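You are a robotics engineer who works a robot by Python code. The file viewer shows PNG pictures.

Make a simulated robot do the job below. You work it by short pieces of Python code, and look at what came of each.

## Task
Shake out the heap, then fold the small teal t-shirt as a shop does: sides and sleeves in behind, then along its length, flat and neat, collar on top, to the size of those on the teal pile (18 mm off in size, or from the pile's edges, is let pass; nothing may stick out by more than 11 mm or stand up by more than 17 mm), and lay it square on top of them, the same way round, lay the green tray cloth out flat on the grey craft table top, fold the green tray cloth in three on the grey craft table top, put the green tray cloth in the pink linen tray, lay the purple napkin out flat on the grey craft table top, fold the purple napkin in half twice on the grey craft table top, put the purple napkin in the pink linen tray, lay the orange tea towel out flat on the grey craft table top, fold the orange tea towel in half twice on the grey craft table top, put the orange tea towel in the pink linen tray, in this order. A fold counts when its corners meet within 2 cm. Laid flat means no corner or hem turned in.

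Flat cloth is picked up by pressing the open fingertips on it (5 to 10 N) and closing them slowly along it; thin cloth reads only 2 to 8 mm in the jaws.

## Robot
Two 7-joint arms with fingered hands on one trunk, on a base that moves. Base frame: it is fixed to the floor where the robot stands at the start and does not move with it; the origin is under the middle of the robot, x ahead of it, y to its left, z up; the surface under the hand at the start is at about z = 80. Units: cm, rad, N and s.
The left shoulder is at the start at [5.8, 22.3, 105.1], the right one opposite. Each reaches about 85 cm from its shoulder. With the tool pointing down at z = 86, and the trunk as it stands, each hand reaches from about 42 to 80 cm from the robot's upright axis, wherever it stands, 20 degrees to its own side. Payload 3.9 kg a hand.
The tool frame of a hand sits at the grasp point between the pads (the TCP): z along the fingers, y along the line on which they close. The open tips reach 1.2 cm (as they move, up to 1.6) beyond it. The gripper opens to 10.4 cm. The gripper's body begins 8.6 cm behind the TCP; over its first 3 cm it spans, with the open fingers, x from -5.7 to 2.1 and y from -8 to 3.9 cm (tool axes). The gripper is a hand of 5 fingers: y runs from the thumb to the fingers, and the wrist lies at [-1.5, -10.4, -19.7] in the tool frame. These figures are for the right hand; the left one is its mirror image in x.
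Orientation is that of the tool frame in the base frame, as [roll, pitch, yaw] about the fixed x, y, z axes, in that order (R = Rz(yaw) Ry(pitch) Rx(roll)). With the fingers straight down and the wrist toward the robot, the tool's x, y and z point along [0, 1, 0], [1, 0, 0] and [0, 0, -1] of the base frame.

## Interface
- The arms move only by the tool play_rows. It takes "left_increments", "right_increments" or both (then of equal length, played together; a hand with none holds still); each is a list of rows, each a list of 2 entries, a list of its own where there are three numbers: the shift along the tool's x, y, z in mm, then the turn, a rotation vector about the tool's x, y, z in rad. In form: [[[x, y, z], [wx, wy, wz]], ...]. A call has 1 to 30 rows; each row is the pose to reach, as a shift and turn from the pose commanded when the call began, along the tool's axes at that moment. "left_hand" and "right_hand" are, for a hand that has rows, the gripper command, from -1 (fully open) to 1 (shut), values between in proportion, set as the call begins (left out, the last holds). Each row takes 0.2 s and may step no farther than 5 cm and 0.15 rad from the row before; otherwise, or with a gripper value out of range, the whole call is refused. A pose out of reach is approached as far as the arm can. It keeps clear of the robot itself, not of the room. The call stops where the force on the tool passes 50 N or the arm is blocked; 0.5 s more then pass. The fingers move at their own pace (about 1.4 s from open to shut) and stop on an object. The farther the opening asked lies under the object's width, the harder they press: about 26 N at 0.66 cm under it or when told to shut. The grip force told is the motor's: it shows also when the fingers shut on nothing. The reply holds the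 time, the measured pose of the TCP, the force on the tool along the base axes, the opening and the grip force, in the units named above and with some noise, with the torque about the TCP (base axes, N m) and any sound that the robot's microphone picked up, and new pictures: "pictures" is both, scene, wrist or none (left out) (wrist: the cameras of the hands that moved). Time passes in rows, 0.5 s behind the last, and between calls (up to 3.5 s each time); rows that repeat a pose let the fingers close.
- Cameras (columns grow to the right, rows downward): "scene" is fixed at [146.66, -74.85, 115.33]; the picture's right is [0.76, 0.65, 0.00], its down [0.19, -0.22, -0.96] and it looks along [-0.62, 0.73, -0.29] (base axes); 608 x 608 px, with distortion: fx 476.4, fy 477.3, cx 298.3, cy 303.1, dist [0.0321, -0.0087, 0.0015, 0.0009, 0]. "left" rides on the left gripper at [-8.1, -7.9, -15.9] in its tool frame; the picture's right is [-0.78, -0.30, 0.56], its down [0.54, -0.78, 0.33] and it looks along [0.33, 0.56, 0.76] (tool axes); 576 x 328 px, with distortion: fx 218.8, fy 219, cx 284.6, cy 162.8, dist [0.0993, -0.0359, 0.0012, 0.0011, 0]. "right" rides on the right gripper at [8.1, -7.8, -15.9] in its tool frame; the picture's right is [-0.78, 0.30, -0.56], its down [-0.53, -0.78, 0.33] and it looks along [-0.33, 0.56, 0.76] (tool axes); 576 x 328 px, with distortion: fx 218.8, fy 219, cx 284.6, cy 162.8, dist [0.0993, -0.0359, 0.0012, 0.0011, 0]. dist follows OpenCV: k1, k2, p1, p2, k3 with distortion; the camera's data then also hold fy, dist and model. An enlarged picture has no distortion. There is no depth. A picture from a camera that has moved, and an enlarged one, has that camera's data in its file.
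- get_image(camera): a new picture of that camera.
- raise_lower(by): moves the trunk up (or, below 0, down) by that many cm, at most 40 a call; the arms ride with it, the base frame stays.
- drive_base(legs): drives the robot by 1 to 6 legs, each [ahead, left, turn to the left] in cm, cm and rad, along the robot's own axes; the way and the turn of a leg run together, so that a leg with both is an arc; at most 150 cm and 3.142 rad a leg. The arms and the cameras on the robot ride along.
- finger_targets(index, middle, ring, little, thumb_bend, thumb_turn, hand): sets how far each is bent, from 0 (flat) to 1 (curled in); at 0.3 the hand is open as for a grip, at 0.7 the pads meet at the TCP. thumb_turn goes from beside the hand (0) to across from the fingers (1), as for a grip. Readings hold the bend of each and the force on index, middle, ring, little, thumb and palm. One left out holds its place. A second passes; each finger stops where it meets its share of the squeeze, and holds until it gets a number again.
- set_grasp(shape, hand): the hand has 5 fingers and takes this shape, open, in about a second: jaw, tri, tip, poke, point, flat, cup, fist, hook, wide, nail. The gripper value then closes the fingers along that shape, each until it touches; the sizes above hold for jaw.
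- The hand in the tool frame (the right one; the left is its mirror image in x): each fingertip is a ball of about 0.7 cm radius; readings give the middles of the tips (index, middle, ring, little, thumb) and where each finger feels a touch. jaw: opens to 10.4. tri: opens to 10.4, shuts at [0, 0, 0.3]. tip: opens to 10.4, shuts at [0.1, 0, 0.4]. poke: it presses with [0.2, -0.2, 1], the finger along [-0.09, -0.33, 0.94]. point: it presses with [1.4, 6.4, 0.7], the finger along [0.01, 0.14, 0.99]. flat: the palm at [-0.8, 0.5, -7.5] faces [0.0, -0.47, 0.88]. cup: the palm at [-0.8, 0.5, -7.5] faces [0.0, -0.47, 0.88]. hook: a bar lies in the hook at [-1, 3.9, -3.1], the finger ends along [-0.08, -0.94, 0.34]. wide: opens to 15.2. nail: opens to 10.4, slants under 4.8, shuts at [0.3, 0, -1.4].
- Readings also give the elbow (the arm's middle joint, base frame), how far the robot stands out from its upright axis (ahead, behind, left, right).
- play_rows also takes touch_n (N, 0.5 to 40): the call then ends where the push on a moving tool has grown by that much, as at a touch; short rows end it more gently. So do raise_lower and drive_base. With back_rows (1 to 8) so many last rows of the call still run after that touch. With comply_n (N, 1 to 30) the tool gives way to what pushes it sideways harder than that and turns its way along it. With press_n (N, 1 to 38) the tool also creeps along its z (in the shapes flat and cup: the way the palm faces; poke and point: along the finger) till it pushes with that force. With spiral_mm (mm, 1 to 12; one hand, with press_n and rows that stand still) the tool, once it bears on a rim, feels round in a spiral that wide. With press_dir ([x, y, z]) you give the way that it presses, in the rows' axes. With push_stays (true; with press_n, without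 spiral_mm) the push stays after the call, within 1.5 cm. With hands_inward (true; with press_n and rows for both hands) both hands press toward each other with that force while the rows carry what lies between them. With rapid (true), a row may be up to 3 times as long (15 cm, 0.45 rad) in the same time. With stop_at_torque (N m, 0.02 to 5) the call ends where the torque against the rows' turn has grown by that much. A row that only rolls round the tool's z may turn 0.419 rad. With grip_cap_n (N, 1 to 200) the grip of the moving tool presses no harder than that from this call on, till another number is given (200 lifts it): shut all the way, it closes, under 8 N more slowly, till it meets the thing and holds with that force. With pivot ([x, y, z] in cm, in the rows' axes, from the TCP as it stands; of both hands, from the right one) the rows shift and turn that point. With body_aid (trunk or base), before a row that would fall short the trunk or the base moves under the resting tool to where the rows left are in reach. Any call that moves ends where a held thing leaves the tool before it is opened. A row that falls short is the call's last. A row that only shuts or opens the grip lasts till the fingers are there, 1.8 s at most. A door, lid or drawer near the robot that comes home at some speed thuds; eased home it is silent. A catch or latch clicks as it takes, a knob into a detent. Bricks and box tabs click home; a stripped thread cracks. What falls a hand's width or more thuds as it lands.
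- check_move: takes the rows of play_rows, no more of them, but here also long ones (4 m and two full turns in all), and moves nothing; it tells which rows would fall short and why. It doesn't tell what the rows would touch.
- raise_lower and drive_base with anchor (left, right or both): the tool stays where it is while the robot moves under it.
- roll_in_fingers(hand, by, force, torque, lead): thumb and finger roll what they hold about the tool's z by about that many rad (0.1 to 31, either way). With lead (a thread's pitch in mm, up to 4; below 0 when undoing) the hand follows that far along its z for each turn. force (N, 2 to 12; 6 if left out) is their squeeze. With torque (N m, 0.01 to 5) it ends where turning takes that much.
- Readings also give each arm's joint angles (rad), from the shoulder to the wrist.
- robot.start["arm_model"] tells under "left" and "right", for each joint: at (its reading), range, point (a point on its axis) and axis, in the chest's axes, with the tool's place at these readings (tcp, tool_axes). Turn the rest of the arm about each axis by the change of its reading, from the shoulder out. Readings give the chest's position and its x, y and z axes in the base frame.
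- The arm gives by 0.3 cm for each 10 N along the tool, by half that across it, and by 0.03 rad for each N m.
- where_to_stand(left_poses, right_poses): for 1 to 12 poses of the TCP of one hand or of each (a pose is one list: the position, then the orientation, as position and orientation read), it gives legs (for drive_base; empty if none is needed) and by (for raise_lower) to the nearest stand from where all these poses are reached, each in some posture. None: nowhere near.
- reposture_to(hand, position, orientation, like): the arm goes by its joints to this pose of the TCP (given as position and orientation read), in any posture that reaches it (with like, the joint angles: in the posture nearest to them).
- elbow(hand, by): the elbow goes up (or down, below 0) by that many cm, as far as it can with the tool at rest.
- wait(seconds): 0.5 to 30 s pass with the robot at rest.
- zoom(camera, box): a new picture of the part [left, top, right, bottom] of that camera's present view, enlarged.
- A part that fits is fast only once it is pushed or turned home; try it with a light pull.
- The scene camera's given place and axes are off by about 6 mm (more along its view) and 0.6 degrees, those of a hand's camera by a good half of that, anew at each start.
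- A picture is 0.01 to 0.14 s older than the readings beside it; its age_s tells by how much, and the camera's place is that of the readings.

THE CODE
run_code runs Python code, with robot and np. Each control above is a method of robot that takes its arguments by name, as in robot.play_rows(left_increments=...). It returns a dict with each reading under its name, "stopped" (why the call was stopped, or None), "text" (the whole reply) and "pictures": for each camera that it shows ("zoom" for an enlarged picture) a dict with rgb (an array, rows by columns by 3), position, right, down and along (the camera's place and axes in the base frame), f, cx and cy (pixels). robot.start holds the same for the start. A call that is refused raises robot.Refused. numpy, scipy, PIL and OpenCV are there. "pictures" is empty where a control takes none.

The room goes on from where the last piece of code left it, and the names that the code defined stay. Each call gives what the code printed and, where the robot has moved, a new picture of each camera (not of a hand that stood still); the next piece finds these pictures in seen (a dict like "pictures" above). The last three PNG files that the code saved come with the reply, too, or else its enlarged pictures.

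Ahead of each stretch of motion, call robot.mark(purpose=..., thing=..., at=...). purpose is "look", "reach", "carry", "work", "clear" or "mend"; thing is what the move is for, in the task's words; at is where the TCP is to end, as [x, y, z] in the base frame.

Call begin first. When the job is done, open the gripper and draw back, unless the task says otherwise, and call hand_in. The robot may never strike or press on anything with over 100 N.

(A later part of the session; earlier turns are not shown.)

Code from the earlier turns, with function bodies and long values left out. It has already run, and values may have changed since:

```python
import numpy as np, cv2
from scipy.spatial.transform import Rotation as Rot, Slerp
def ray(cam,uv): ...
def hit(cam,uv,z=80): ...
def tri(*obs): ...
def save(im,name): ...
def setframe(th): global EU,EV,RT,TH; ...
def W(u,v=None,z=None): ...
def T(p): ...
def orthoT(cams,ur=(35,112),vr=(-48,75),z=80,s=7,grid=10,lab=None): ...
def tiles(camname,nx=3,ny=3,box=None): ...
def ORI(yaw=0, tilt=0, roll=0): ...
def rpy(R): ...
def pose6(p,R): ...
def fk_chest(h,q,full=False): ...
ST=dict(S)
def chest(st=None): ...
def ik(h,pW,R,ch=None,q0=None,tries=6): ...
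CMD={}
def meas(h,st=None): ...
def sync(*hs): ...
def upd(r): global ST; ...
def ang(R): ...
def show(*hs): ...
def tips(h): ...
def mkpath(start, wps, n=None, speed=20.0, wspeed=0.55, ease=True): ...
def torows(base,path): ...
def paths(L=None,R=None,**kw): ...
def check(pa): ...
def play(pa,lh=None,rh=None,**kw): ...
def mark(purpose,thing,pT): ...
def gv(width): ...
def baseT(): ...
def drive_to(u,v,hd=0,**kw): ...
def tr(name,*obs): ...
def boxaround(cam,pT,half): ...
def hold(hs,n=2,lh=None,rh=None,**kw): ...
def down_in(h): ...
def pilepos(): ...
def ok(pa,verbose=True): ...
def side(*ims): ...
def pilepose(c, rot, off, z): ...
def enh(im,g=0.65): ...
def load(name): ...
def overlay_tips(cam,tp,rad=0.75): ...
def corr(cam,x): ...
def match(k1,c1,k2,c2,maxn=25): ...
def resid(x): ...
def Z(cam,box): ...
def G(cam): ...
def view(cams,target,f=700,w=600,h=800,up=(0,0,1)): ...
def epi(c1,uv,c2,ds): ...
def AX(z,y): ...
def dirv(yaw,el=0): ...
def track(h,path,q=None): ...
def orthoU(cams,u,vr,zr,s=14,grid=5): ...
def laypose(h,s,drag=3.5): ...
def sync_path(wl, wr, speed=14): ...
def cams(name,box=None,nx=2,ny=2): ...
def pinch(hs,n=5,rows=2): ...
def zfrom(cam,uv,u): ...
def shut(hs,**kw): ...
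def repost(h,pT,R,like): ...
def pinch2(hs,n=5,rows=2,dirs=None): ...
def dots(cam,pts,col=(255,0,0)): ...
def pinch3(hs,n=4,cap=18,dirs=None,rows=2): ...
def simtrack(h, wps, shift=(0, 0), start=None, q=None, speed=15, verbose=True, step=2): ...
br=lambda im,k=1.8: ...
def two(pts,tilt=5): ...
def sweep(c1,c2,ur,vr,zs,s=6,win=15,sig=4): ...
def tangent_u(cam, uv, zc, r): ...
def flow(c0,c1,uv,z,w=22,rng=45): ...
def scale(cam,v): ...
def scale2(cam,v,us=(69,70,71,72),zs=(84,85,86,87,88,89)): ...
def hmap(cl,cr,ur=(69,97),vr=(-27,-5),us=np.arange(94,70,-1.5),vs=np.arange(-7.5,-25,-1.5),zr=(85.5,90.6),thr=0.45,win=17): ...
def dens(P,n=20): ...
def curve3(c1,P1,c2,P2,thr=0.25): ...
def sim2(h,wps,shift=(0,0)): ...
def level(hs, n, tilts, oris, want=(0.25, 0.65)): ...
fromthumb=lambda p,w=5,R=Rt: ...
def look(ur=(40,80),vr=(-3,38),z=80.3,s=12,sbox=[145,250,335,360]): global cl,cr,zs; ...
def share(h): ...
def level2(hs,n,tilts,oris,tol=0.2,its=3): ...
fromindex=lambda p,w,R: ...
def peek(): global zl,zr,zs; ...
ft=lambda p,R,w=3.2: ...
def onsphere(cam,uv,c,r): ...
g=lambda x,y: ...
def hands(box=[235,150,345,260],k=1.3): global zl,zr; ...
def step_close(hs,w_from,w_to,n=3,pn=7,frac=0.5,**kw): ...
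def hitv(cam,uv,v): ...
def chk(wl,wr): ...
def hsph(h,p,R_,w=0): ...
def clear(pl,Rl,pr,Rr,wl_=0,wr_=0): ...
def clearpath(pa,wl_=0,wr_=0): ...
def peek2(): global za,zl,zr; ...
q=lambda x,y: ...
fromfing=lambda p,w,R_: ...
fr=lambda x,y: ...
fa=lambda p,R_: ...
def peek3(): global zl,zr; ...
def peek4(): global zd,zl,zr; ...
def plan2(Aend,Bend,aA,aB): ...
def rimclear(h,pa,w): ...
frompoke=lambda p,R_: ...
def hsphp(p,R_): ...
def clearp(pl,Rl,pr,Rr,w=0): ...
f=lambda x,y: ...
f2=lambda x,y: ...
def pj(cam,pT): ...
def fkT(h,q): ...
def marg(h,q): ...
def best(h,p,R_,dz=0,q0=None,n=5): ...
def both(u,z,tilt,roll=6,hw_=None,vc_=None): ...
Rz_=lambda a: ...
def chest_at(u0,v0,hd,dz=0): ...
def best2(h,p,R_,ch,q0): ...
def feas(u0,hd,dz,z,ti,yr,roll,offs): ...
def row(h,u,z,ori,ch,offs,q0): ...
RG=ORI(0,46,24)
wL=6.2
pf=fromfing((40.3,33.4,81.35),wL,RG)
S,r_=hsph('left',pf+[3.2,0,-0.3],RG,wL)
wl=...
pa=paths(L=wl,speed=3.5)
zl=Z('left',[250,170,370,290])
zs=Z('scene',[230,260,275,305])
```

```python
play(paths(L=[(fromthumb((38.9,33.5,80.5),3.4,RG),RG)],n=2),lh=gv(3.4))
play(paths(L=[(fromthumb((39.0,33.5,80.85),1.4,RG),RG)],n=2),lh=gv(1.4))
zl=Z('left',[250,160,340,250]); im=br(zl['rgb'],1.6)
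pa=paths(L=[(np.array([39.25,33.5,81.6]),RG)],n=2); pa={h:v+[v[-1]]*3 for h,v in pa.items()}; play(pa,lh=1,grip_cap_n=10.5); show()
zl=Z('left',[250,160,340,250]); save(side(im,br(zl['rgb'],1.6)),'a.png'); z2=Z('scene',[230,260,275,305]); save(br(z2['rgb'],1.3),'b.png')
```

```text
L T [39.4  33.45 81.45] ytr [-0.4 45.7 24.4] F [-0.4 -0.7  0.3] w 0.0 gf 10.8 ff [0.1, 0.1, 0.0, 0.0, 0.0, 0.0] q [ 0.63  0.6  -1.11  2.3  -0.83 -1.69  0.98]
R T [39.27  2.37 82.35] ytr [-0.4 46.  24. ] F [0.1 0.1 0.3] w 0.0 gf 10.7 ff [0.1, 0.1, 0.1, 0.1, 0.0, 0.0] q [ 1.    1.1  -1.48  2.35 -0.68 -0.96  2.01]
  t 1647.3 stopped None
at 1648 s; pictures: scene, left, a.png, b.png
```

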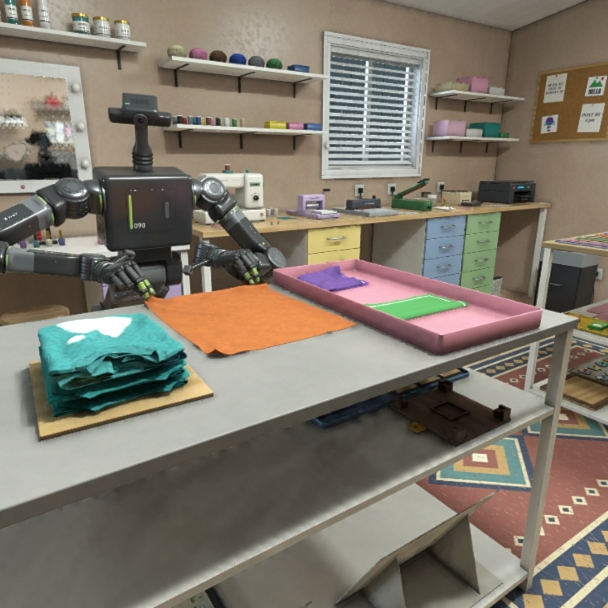

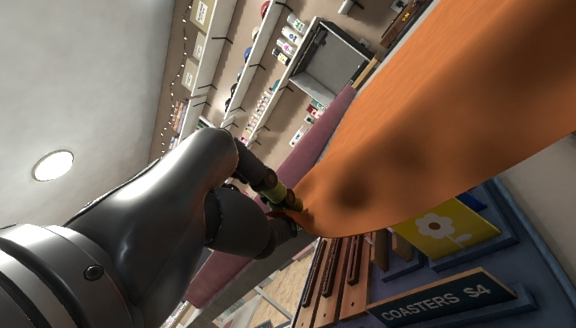

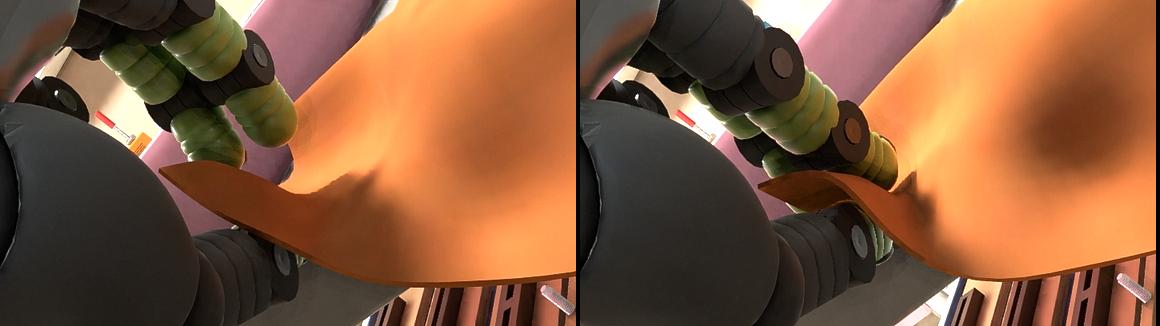

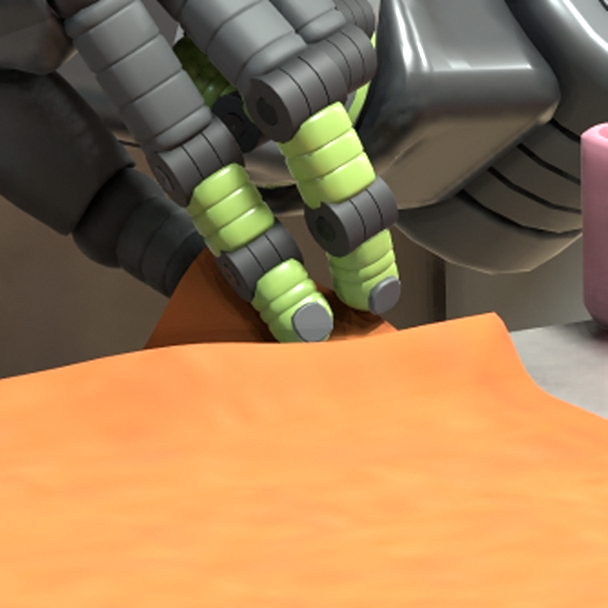

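```python
def two2(u,z,ti,ro=24,a=15.4,c_=17.9): return (np.array([u,c_+a,z]),ORI(0,ti,ro)),(np.array([u,c_-a,z]),ORI(0,ti,ro))
wp=[two2(41,87,42),two2(49,100,38),two2(58,116,38),two2(61,132,42)]
wl=[w[0] for w in wp]; wr=[w[1] for w in wp]
print(sim2('left',wl)); print(sim2('right',wr))
pa=sync_path(wl,wr,speed=12); clearpath(pa); print(len(pa['left']))
if ok(pa):
    mark('work','orange tea towel',wr[-1][0])
    play(pa); show()
    zs=Z('scene',[110,20,410,320]); save(zs['rgb'],'a.png')
    zl=Z('left',[250,160,340,250]); zr=Z('right',[235,160,325,250]); save(side(br(zl['rgb'],1.5),br(zr['rgb'],1.3)),'b.png')
```

```text
(np.float64(0.0), array([ 0.66,  0.07, -1.08,  1.05, -0.77, -1.84,  0.25]), array([ 2.  ,  0.58, -0.59,  2.35, -0.01, -1.51,  0.93]), array([ 2.  ,  0.07, -0.59,  1.05, -0.01, -1.51,  0.25]), array([ 29.,  39., 114.]))
(np.float64(0.0), array([ 1.06,  0.52, -1.47,  1.12, -0.56, -0.95,  0.71]), array([ 2.23,  1.12, -1.25,  2.4 ,  1.24, -0.84,  1.97]), array([ 2.23,  0.52, -1.25,  1.12,  1.24, -0.9 ,  0.71]), array([ 23., -21., 119.]))
clearance (12.7, 21, 21) row 2 of 26
26
OK
L T [ 61.33  33.37 131.83] ytr [-0.  41.7 24. ] F [-0.8  0.2  0.4] w 0.0 gf 10.6 ff [0.0, 0.0, 0.0, 0.0, 0.0, 0.0] q [ 2.    0.07 -0.58  1.05 -0.02 -1.52  0.24]
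R T [ 61.22   2.24 132.02] ytr [-0.2 42.3 24. ] F [ 0.4 -0.3 -1. ] w 0.0 gf 10.4 ff [0.0, 0.1, 0.0, 0.0, 0.0, 0.0] q [ 2.24  0.53 -1.25  1.15  1.23 -0.9   0.73]
  t 1654.1 stopped None
at 1655 s; pictures: scene, right, left, a.png, b.png
```

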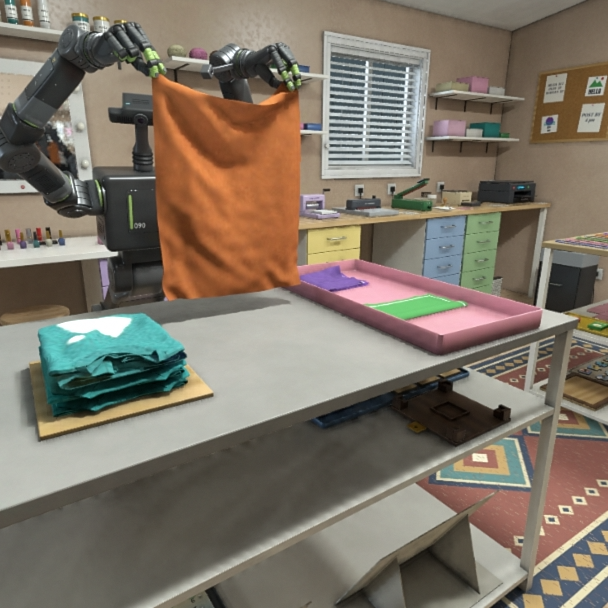

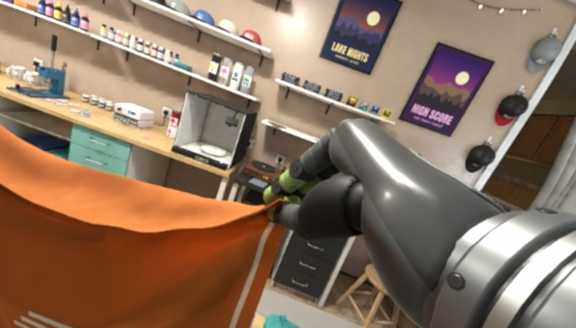

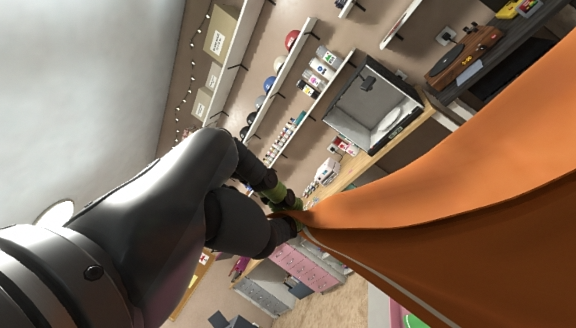

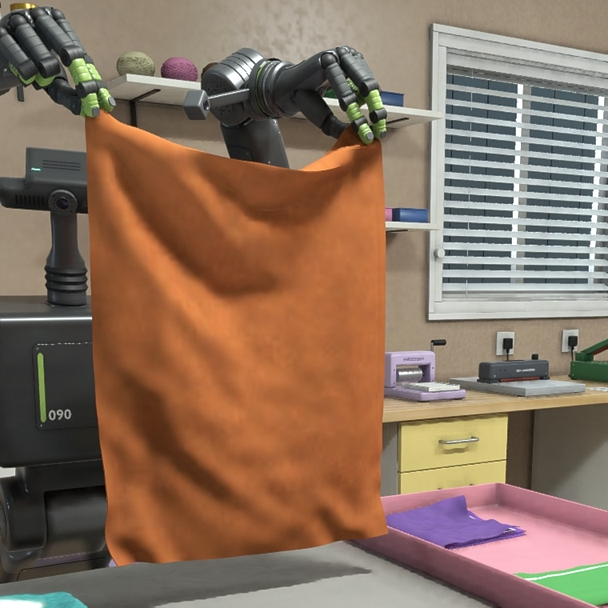

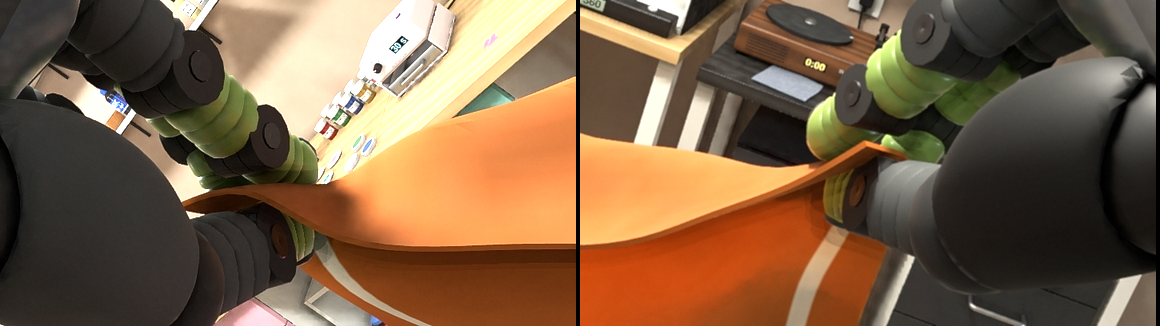

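```python
def armpts(h,q,ch):
    P,Rt_,J=fk_chest(h,q,True)[:3]; return np.array([T(ch[0]+ch[1]@j) for j in J]+[T(ch[0]+ch[1]@P)])
def segd(A,B):
    a=np.concatenate([np.linspace(A[i],A[i+1],8) for i in range(len(A)-1)]); b=np.concatenate([np.linspace(B[i],B[i+1],8) for i in range(len(B)-1)])
    return np.linalg.norm(a[:,None]-b[None],axis=2).min()
def simboth(wl,wr,ch,ql,qr,pl0,pr0,n=4):
    prev=(pl0,pr0)
    for a,b in zip(wl,wr):
        worst=[0,9,99,99]
        for s in np.arange(1,n+1)/n:
            P=[]
            for h,x,x0 in (('left',a,prev[0]),('right',b,prev[1])):
                p=x0[0]+(x[0]-x0[0])*s; R_=Slerp([0,1],Rot.from_matrix(np.array([x0[1],x[1]])))(s).as_matrix(); P.append((p,R_))
            e1,ql=ik('left',W(P[0][0]),P[0][1],ch=ch,q0=ql,tries=1); e2,qr=ik('right',W(P[1][0]),P[1][1],ch=ch,q0=qr,tries=1)
            A=armpts('left',ql,ch); B=armpts('right',qr,ch)
            worst=[max(worst[0],e1,e2),min(worst[1],marg('left',ql),marg('right',qr)),min(worst[2],segd(A[1:-1],B[1:-1])),min(worst[3],clear(P[0][0],P[0][1],P[1][0],P[1][1],0,0)[0])]
        print(np.round(b[0],1),np.round(worst,2),'qL',np.round(ql,1),'qR',np.round(qr,1),'elb',np.round(A[3]),np.round(B[3]))
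        prev=(a,b)
UN=39.3; UF=71.0
def side2(v,z,oL,oR): return (np.array([UF,v,z]),ORI(*oL)),(np.array([UN,v,z]),ORI(*oR))
b0=baseT(); tgtb=(-3,37,-35)
def ride(p,R_,b1):
    d=Rz_(b1[2]-b0[2]); return d@(p-np.array([b0[0],b0[1],0]))+np.array([b1[0],b1[1],0]), d@R_
pl0=ride(T(CMD['left'][0]),CMD['left'][1],tgtb); pr0=ride(T(CMD['right'][0]),CMD['right'][1],tgtb); print(np.round(pl0[0],1),np.round(pr0[0],1))
def rotpair(m,ang_,z,oL,oR,a=15.85):
    d=np.array([np.cos(np.radians(ang_)),np.sin(np.radians(ang_)),0])*a; m=np.array([m[0],m[1],z]); return (m+d,ORI(*oL)),(m-d,ORI(*oR))
wp=[rotpair((55,1.5),27,132,(-58,46,26),(-48,36,28)),side2(1.5,131,(-78,48,28),(-60,30,32)),side2(7,126,(-82,42,28),(-58,28,32)),side2(20,116,(-88,25,28),(-55,18,32)),side2(34,103,(-90,8,28),(-50,2,32)),side2(26,101,(-90,-5,28),(-58,-8,32)),side2(16,92,(-90,-14,30),(-70,-15,30)),side2(9.5,82.3,(-90,-18,33),(-80,-18,28))]
simboth([w[0] for w in wp],[w[1] for w in wp],chest_at(*tgtb),np.array(ST['left_joint angles']),np.array(ST['right_joint angles']),pl0,pr0)
```

```text
[ 63.8  11.4 132. ] [ 46.  -13.8 132. ]
[ 40.9  -5.7 132. ] [ 0.    0.5  32.53 13.5 ] qL [ 1.9  0.2 -0.4  1.   0.3 -1.1 -0.1] qR [ 2.4  0.6 -1.3  1.5  1.1 -1.3  1.2] elb [ 43.  37. 112.] [ -1. -11. 122.]
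[ 39.3   1.5 131. ] [ 0.    0.38 34.34 13.6 ] qL [ 2.1  0.  -0.3  0.4  0.7 -0.8 -0.6] qR [ 2.5  0.4 -1.3  1.6  1.1 -1.6  1.6] elb [ 40.  35. 117.] [  1.  -8. 125.]
[ 39.3   7.  126. ] [ 0.    0.39 35.03 13.9 ] qL [ 1.9  0.2 -0.3  0.8  0.8 -1.1 -0.6] qR [ 2.4  0.4 -1.3  1.7  1.1 -1.6  1.8] elb [ 44.  38. 110.] [  3.  -7. 124.]
[ 39.3  20.  116. ] [ 0.    0.28 34.18 15.3 ] qL [ 1.7  0.5 -0.2  1.1  1.  -1.5 -0.7] qR [ 2.4  0.1 -1.3  1.9  1.1 -1.7  2.1] elb [ 47.  46. 103.] [ 10.  -2. 123.]
[ 39.3  34.  103. ] [ 0.    0.21 23.35 16.9 ] qL [ 1.3  0.7 -0.1  1.4  1.1 -1.7 -0.9] qR [ 2.2 -0.2 -1.4  1.8  1.2 -1.7  2.5] elb [46. 56. 96.] [ 18.   5. 118.]
[ 39.3  26.  101. ] [ 0.    0.26 24.77 17.2 ] qL [ 1.5  0.6 -0.4  1.3  0.9 -1.7 -0.9] qR [ 2.1  0.  -1.4  1.9  1.2 -1.7  2.5] elb [47. 50. 99.] [ 15.  -2. 115.]
[39.3 16.  92. ] [ 0.    0.36 28.99 15.8 ] qL [ 1.5  0.4 -0.6  1.1  0.7 -1.5 -0.9] qR [ 1.9  0.3 -1.5  2.   1.1 -1.6  2.6] elb [46. 42. 97.] [ 12.  -9. 109.]
[39.3  9.5 82.3] [ 0.    0.38 27.2  14.5 ] qL [ 1.4  0.2 -0.7  0.8  0.6 -1.3 -0.9] qR [ 1.7  0.4 -1.6  1.9  1.  -1.5  2.6] elb [43. 37. 95.] [  9. -11. 103.]
at 1655 s; pictures: none, as the robot has not moved
```

```python
mark('work','orange tea towel',(46,-14,132))
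drive_to(-2.5,36,-35); show()
```

```text
base [ -2.95  35.33 -35.01] None
L T [ 64.53   9.8  131.81] ytr [-34.9  41.7  24. ] F [ 0.3 -0.5  0. ] w 0.0 gf 10.8 ff [0.0, 0.0, 0.1, 0.0, 0.0, 0.0] q [ 2.    0.07 -0.58  1.05 -0.02 -1.52  0.24]
R T [ 46.47 -15.59 131.9 ] ytr [-34.8  42.   23.8] F [-0.  -0.5 -0.5] w 0.0 gf 10.5 ff [0.0, 0.1, 0.0, 0.0, 0.1, 0.0] q [ 2.24  0.53 -1.25  1.14  1.23 -0.91  0.72]
  t 1657.1 stopped None
at 1657 s; pictures: scene, right, left
```

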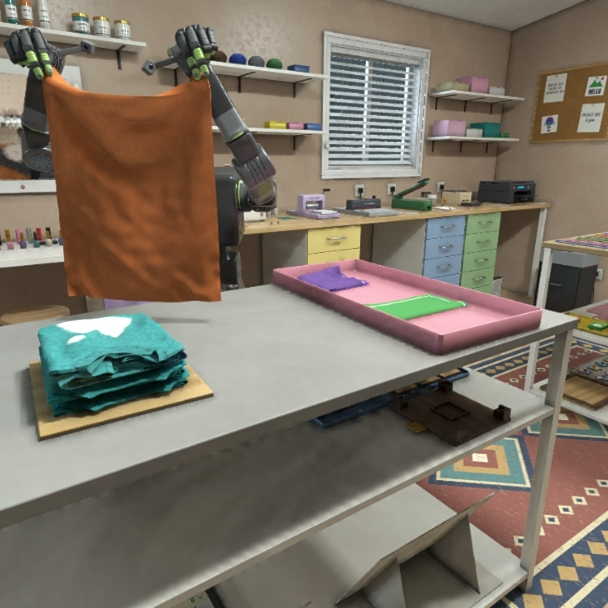

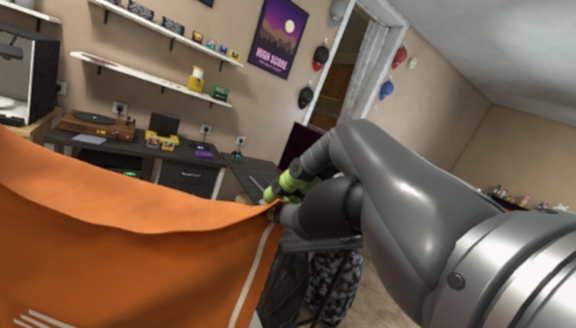

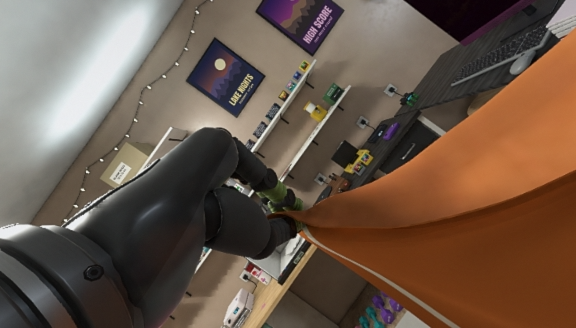

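```python
UN=39.2; UF=71.1
wp=[rotpair((55.3,1.0),27,132.3,(-58,46,26),(-48,36,28),a=15.8),side2(2.8,131.5,(-78,46,28),(-62,30,30))]
wl=[w[0] for w in wp]; wr=[w[1] for w in wp]
pa=sync_path(wl,wr,speed=11); d=[np.linalg.norm(a[0]-b[0]) for a,b in zip(pa['left'],pa['right'])]; print(np.round(d,1)); clearpath(pa)
if ok(pa):
    mark('work','orange tea towel',wr[-1][0])
    play(pa); show()
    zs=Z('scene',[60,10,380,330]); save(zs['rgb'],'a.png')
```

```text
[31.2 31.3 31.4 31.5 31.6 31.6 31.5 31.5 31.6 31.7 31.9]
clearance (13.8, 21, 21) row 0 of 11
OK
L T [ 71.1    2.84 131.46] ytr [-78.2  46.2  28.1] F [ 0.2 -0.5 -0.9] w 0.0 gf 10.7 ff [0.0, 0.1, 0.0, 0.0, 0.0, 0.0] q [ 2.04  0.1  -0.3   0.57  0.72 -0.91 -0.56]
R T [ 39.35   2.97 131.46] ytr [-62.  30.  30.] F [-0.   0.1 -0.8] w 0.0 gf 10.8 ff [0.0, 0.1, 0.0, 0.0, 0.0, 0.1] q [ 2.51  0.34 -1.32  1.55  1.08 -1.65  1.62]
  t 1662.1 stopped None
at 1662 s; pictures: scene, right, left, a.png
```

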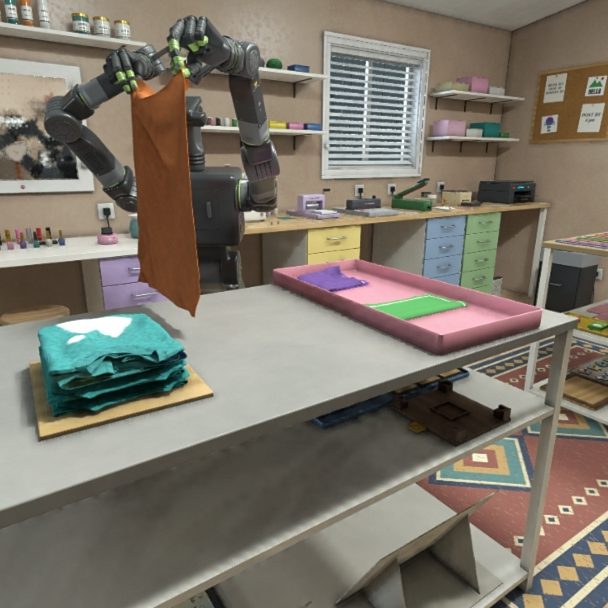

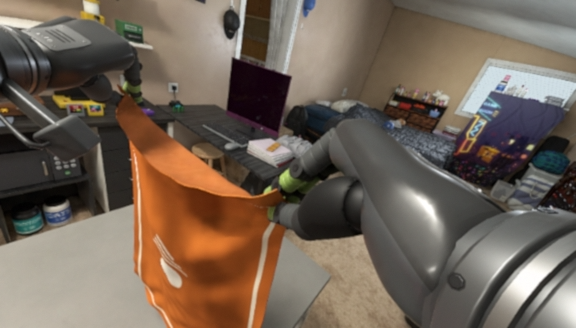

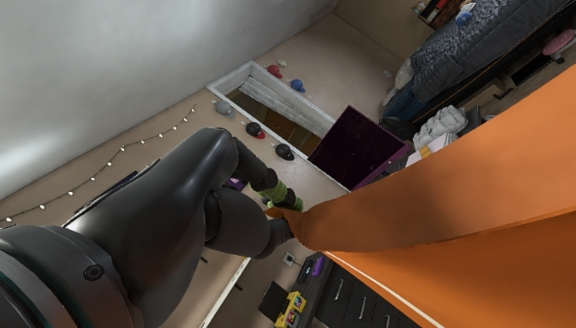

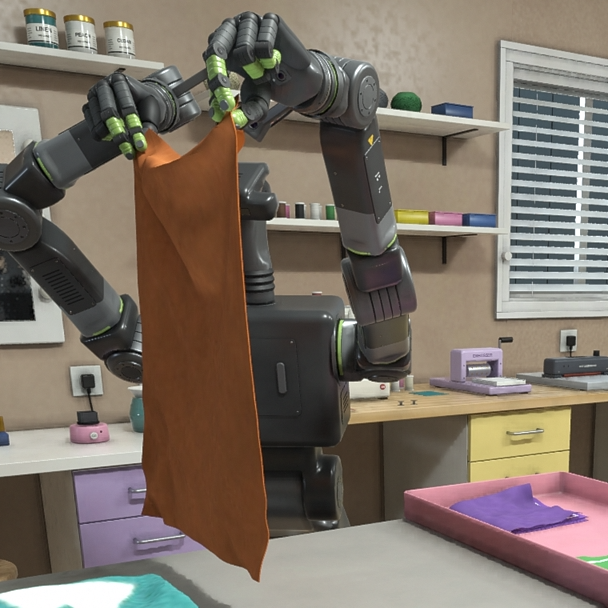

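```python
zs=Z('scene',[125,250,215,340]); save(br(zs['rgb'],1.5),'a.png')
for u in (72,73): print(np.round(zfrom(zs,(470,452),u),1))
```

```text
[72.   2.9 84.8]
[73.   2.5 85.2]
at 1663 s; pictures: a.png
```

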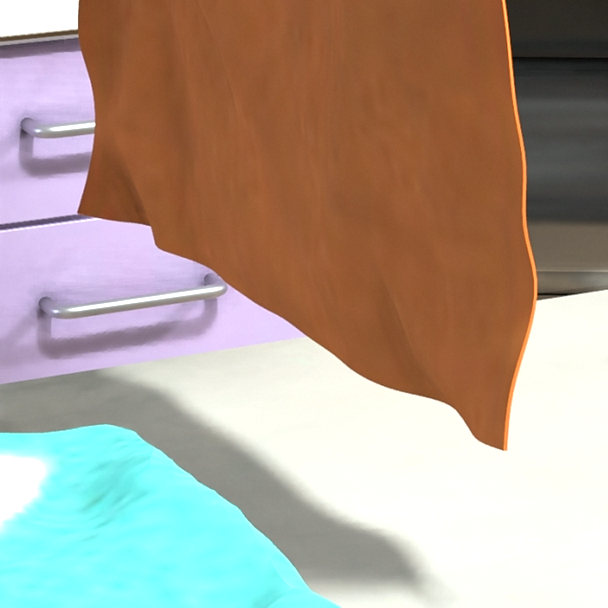

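```python
wp=[side2(3.6,128.2,(-79,45,28),(-61,29,30)),side2(10,125.3,(-82,40,28),(-59,26,31)),side2(18.5,121.5,(-86,32,28),(-56,20,32)),side2(27.5,113,(-89,20,28),(-53,11,32)),side2(33,103.5,(-90,8,28),(-50,2,32))]
wl=[w[0] for w in wp]; wr=[w[1] for w in wp]
pa=sync_path(wl,wr,speed=10); clearpath(pa); print(len(pa['left']))
if ok(pa):
    mark('work','orange tea towel',wr[-1][0])
    play(pa); show()
    zs=Z('scene',[120,170,340,390]); save(zs['rgb'],'a.png'); save(orthoT([zs],(30,80),(-8,42),80.3,s=12,grid=5),'b.png')
```

```text
clearance (13.9, 21, 0) row 0 of 24
24
OK
L T [ 71.08  33.06 103.42] ytr [-90.    8.2  28.1] F [-0.1 -0.2 -0.7] w 0.0 gf 10.8 ff [0.0, 0.1, 0.1, 0.1, 0.1, 0.1] q [ 1.33  0.75 -0.14  1.41  1.12 -1.65 -0.91]
R T [ 39.47  33.2  103.27] ytr [-50.1   2.   31.8] F [ 0.2 -0.4  0.1] w 0.0 gf 10.4 ff [0.0, 0.0, 0.0, 0.0, 0.1, 0.1] q [ 2.48 -0.17 -1.56  1.82  1.38 -1.39  2.54]
  t 1669.2 stopped None
at 1669 s; pictures: scene, right, left, a.png, b.png
```

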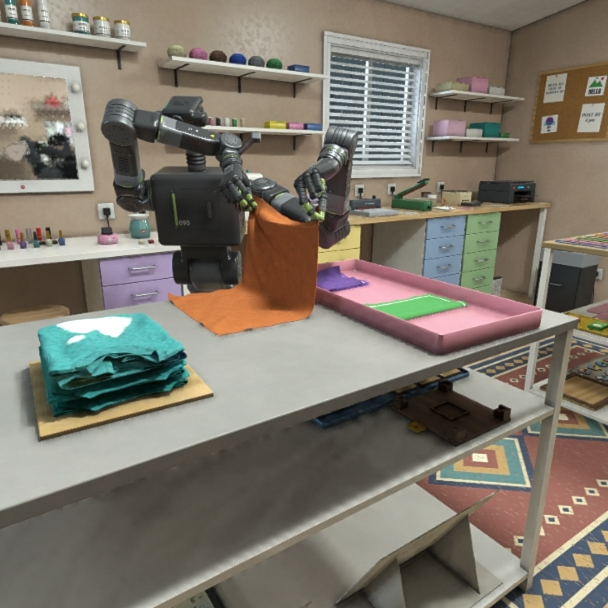

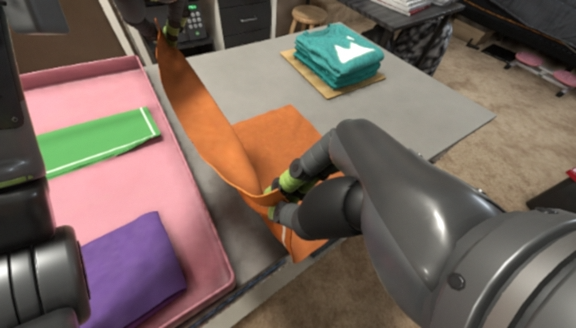

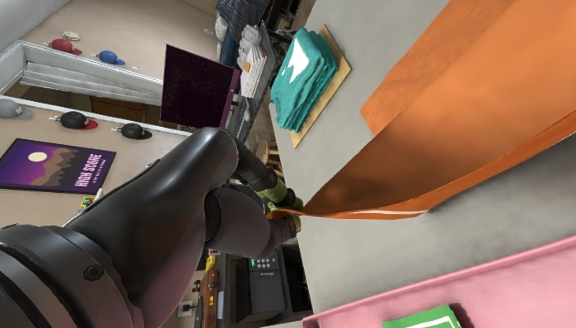

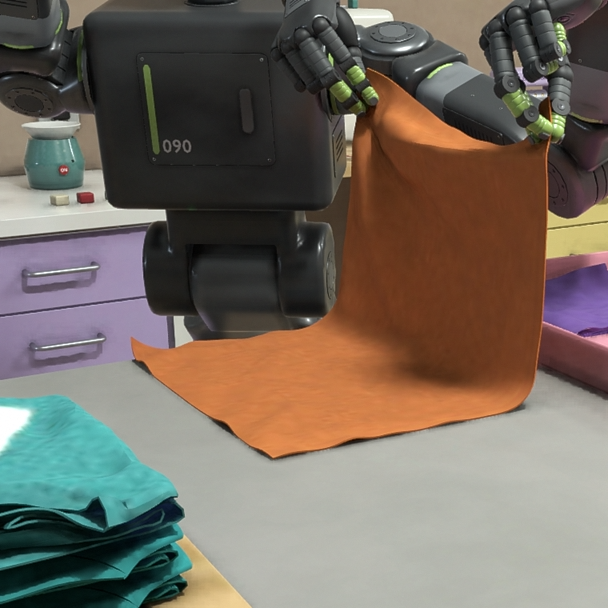

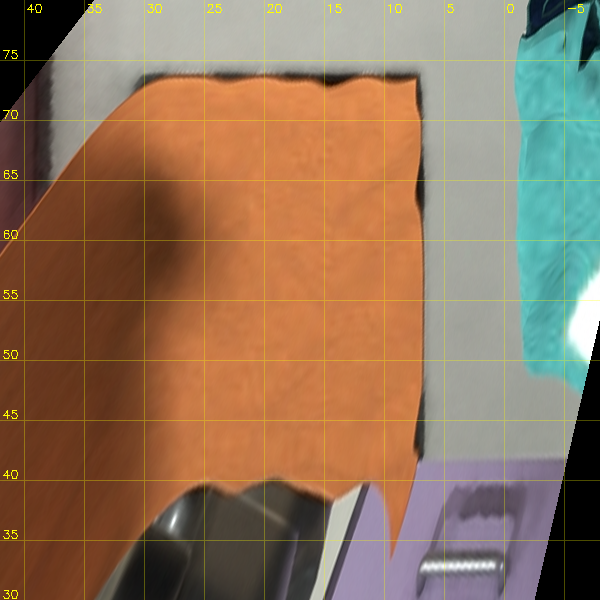

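```python
z1=Z('scene',[200,315,240,345]); zr=Z('right',[265,90,325,140]); zl=Z('left',[335,85,415,155]); save(side(br(z1['rgb'],1.2),zr['rgb']),'c.png')
pre_cams=(z1,zr,zl); save(zl['rgb'],'b.png')
UN=39.3; UF=71.5
wp=[side2(27.5,100.8,(-90,-2,28),(-57,-6,32)),side2(19.5,96,(-90,-11,29),(-66,-13,31)),side2(13.5,88.5,(-90,-16,31),(-76,-17,29))]
wl=[w[0] for w in wp]; wr=[w[1] for w in wp]
pa=sync_path(wl,wr,speed=9); clearpath(pa); print(len(pa['left']))
if ok(pa):
    mark('work','orange tea towel',wr[-1][0])
    play(pa); show()
    zs=Z('scene',[140,220,340,370]); save(zs['rgb'],'a.png')
```

```text
clearance (15.5, 21, 21) row 15 of 16
16
OK
L T [71.53 13.47 88.51] ytr [-89.9 -15.6  31. ] F [0.3 1.1 0.4] w 0.0 gf 10.3 ff [0.1, 0.1, 0.1, 0.1, 0.0, 0.1] q [ 1.43  0.32 -0.62  1.01  0.68 -1.44 -0.88]
R T [39.57 13.59 88.48] ytr [-76.1 -17.   28.9] F [0.7 0.6 0.1] w 0.0 gf 9.6 ff [0.1, 0.0, 0.0, 0.1, 0.0, 0.0] q [ 2.1   0.23 -1.82  1.97  1.25 -1.34  2.77]
  t 1674.1 stopped None
at 1674 s; pictures: scene, right, left, c.png, b.png, a.png
```

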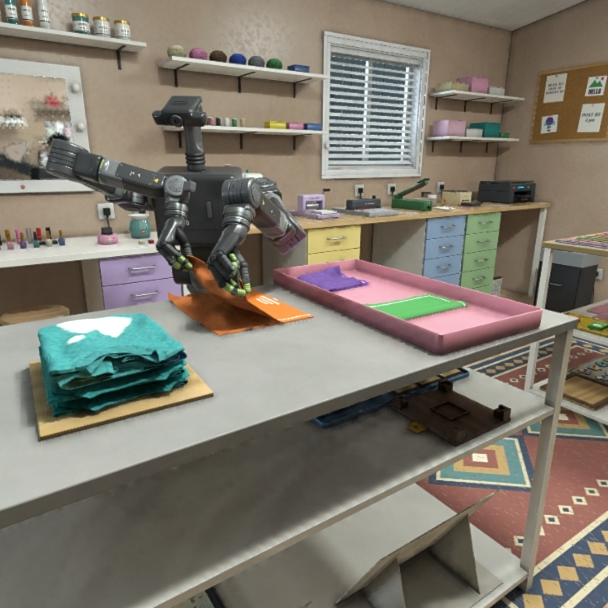

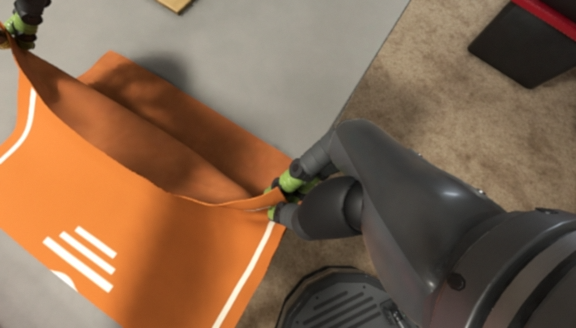

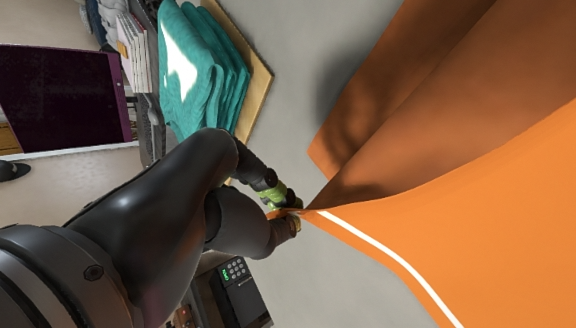

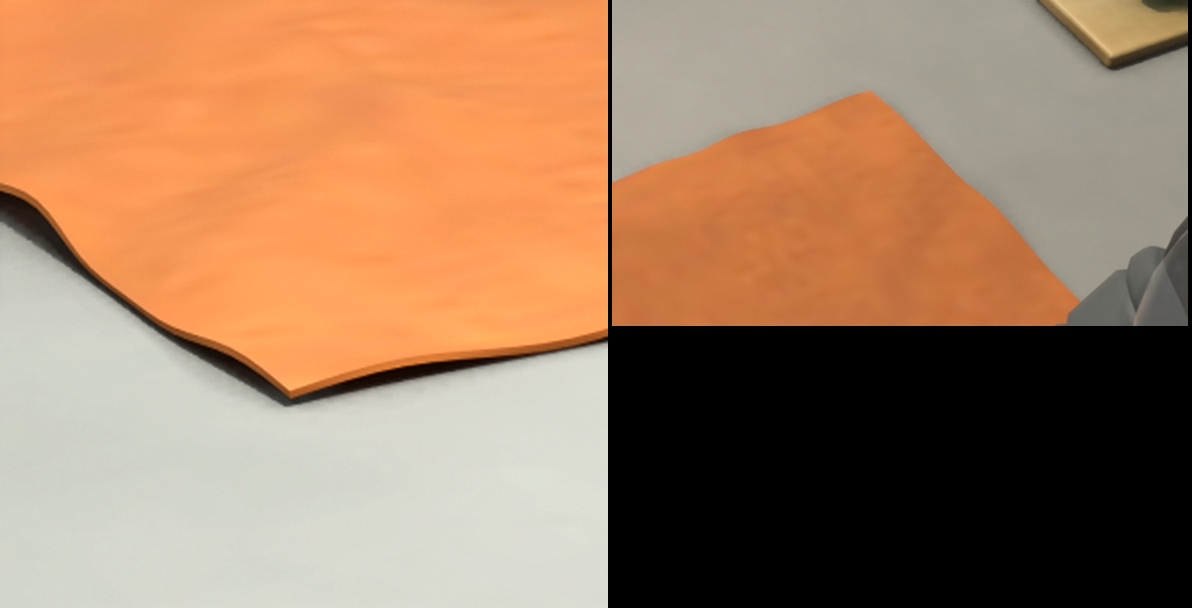

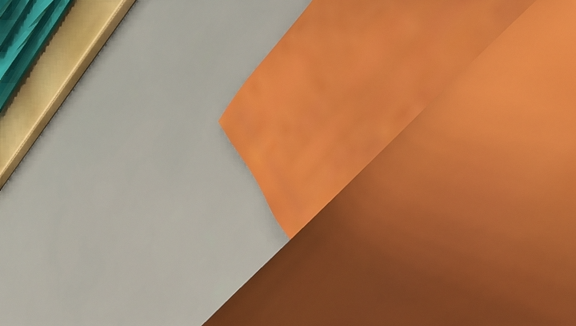

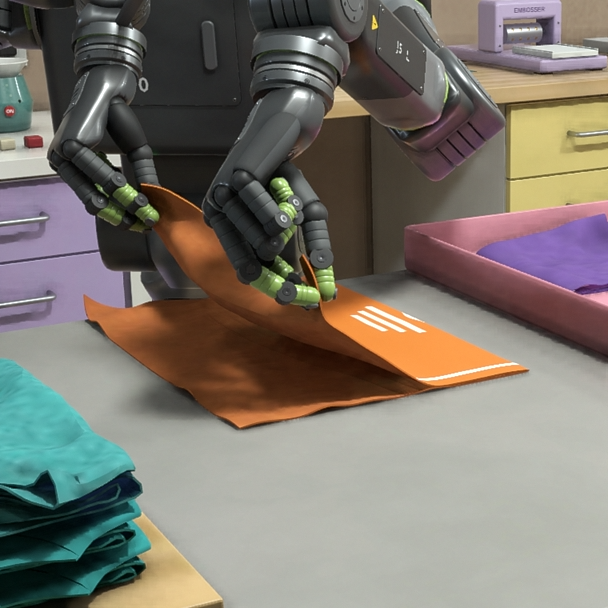

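```python
cl=G('left'); cr=G('right')
z1=Z('scene',[200,315,240,345]); zl=Z('left',[255,130,345,240]); zr=Z('right',[235,150,335,250]); z2=Z('scene',[225,270,265,310]); z3=Z('scene',[160,250,215,305])
save(side(br(zl['rgb'],1.4),br(zr['rgb'],1.3)),'a.png'); save(side(br(z2['rgb'],1.3),br(z3['rgb'],1.3)),'b.png')
C3=tr('C3',(z1,(291,395)),(cl,(307.5,152.5)),(cr,(110,51)))
print('crease far',np.round(T(hit(zs,(528,370),80.4)),1))
for uv in [(235,328),(262,280),(285,232)]: print('top near edge',np.round(T(hit(cr,uv,81)),1))
print('table edge',np.round(T(hit(cr,(380,50),80)),1),np.round(T(hit(cr,(340,110),80)),1))
for uv in [(200,98),(250,133),(285,155)]: print('bottom hem',np.round(T(hit(cr,uv,80.3)),1))
```

```text
C3 [73.06  7.42 80.08] [0.13 0.12 0.15]
crease far [73.8 31.3 80.4]
top near edge [37.4 25.3 81. ]
top near edge [37.5 20.5 81. ]
top near edge [38.  15.2 81. ]
table edge [ 40.1 -15.5  80. ] [40.3 -3.1 80. ]
bottom hem [57.8  6.3 80.3]
bottom hem [48.9  6.9 80.3]
bottom hem [43.2  7.  80.3]
at 1679 s; pictures: a.png, b.png
```

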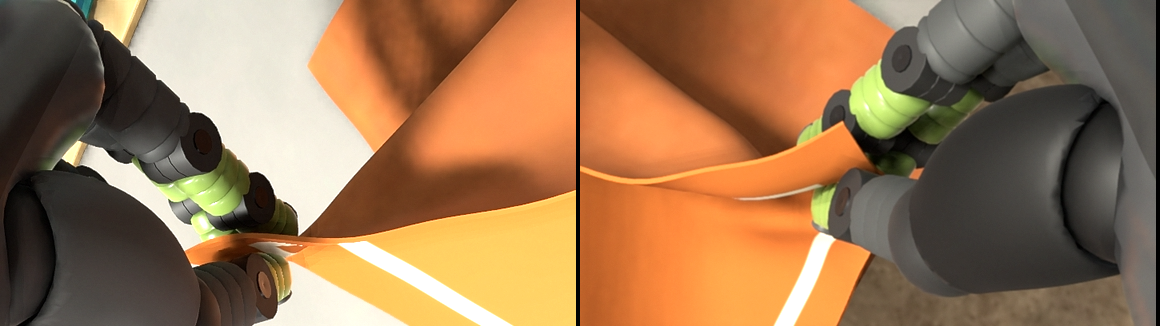

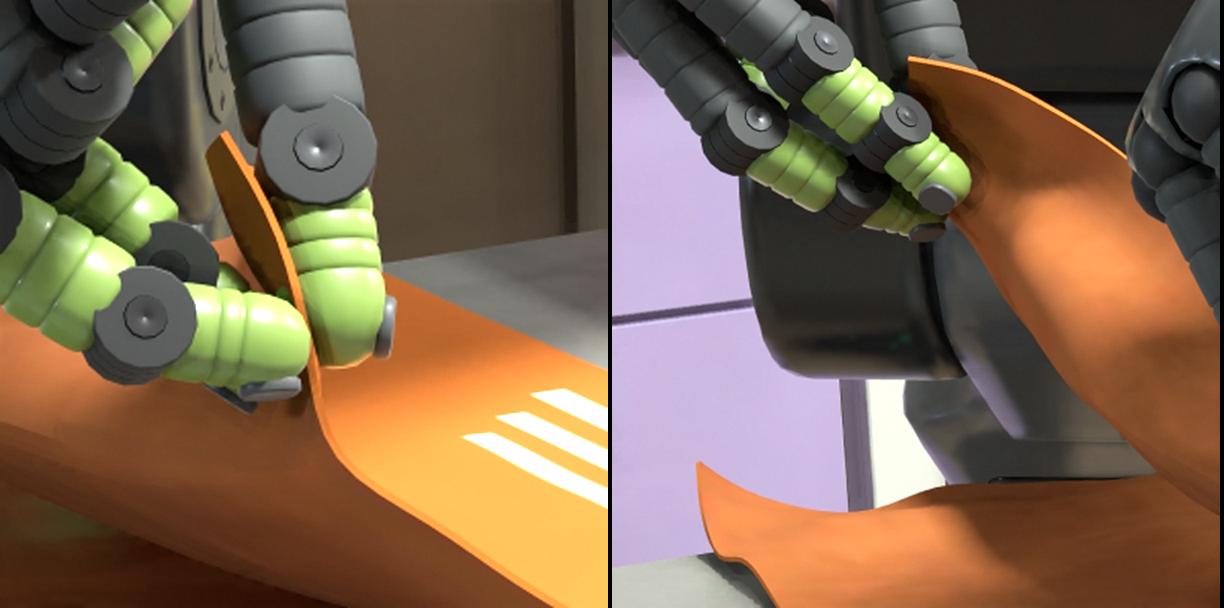

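```python
tL=tr('left tip',(z2,(226,131)),(zl,(186,252))); tR=tr('right tip',(z3,(909-612,58)),(zr,(841-580,122)))
print('L rel',np.round(tL-T(meas('left')[0]),1),'R rel',np.round(tR-T(meas('right')[0]),1))
for u in (38,38.5,39,39.5): print('C0',np.round(zfrom(z3,(699-612,462),u),1),'fold',np.round(zfrom(z3,(718-612,556),u+2),1))
print(np.round(tips('left')[[0,1,4]],1).tolist(),np.round(tips('right')[[0,1,4]],1).tolist())
for uv in [(318,400),(340,455)]: print('left side edge',[np.round(zfrom(z2,uv,u),1).tolist() for u in (73,73.5)])
```

```text
left tip [70.64 13.73 91.16] [0.19 0.19]
right tip [40.46 13.05 91.43] [0.14 0.14]
L rel [-0.9  0.3  2.6] R rel [ 0.9 -0.5  3. ]
C0 [38.   8.1 81.5] fold [40.   7.8 79.7]
C0 [38.5  8.  81.7] fold [40.5  7.7 79.8]
C0 [39.   7.8 81.8] fold [41.   7.5 80. ]
C0 [39.5  7.7 81.9] fold [41.5  7.4 80.1]
[[71.0, 13.9, 88.0], [72.5, 13.4, 88.6], [71.8, 14.9, 88.7]] [[40.7, 13.7, 88.6], [38.9, 13.6, 87.6], [39.4, 14.6, 88.3]]
left side edge [[73.0, 14.1, 87.7], [73.5, 13.9, 87.9]]
left side edge [[73.0, 14.4, 86.9], [73.5, 14.2, 87.0]]
at 1679 s; pictures: none, as the robot has not moved
```

```python
UN=38.95; UF=71.75
wp=[side2(11.0,85.0,(-90,-18,29),(-82,-18,25)),side2(9.9,82.35,(-90,-18,27),(-84,-18,22))]
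wl=[w[0] for w in wp]; wr=[w[1] for w in wp]
for h,w in (('left',wl),('right',wr)):
    S,r_=hsph(h,w[-1][0],w[-1][1],0); print(h,np.round((S[:,2]-r_).min(),2),sim2(h,w)[:3])
pa=sync_path(wl,wr,speed=5); clearpath(pa)
if ok(pa):
    mark('work','orange tea towel',wr[-1][0])
    play(pa); show()
    zs=Z('scene',[140,220,340,370]); save(zs['rgb'],'c.png')
    cl=G('left'); cr=G('right'); zl=Z('left',[245,130,355,250]); zr=Z('right',[225,140,345,260]); save(side(br(zl['rgb'],1.4),br(zr['rgb'],1.3)),'a.png')
    z2=Z('scene',[205,300,250,345]); z3=Z('scene',[160,272,200,312]); save(side(br(z2['rgb'],1.3),br(z3['rgb'],1.3)),'b.png')
```

```text
left 80.69 (np.float64(0.0), array([ 1.46,  0.17, -0.66,  0.65,  0.66, -1.39, -0.94]), array([ 1.48,  0.26, -0.65,  0.88,  0.67, -1.28, -0.91]))
right 80.7 (np.float64(0.0), array([ 2.01,  0.24, -1.91,  1.89,  1.25, -1.34,  2.75]), array([ 2.07,  0.25, -1.85,  1.95,  1.26, -1.34,  2.77]))
clearance (13.9, 21, 21) row 7 of 8
OK
L T [71.85  9.84 82.31] ytr [-89.9 -17.8  26.8] F [-0.6  0.1  1.5] w 0.0 gf 10.5 ff [0.0, 0.0, 0.1, 0.0, 0.1, 0.1] q [ 1.47  0.17 -0.65  0.66  0.66 -1.28 -0.94]
R T [39.12  9.95 82.15] ytr [-84.1 -17.9  22.2] F [0.8 0.2 0.7] w 0.0 gf 11.0 ff [0.2, 0.0, 0.1, 0.1, 0.1, 0.0] q [ 2.    0.23 -1.91  1.89  1.25 -1.34  2.77]
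  t 1685.3 stopped None
at 1685 s; pictures: scene, right, left, c.png, a.png, b.png
```

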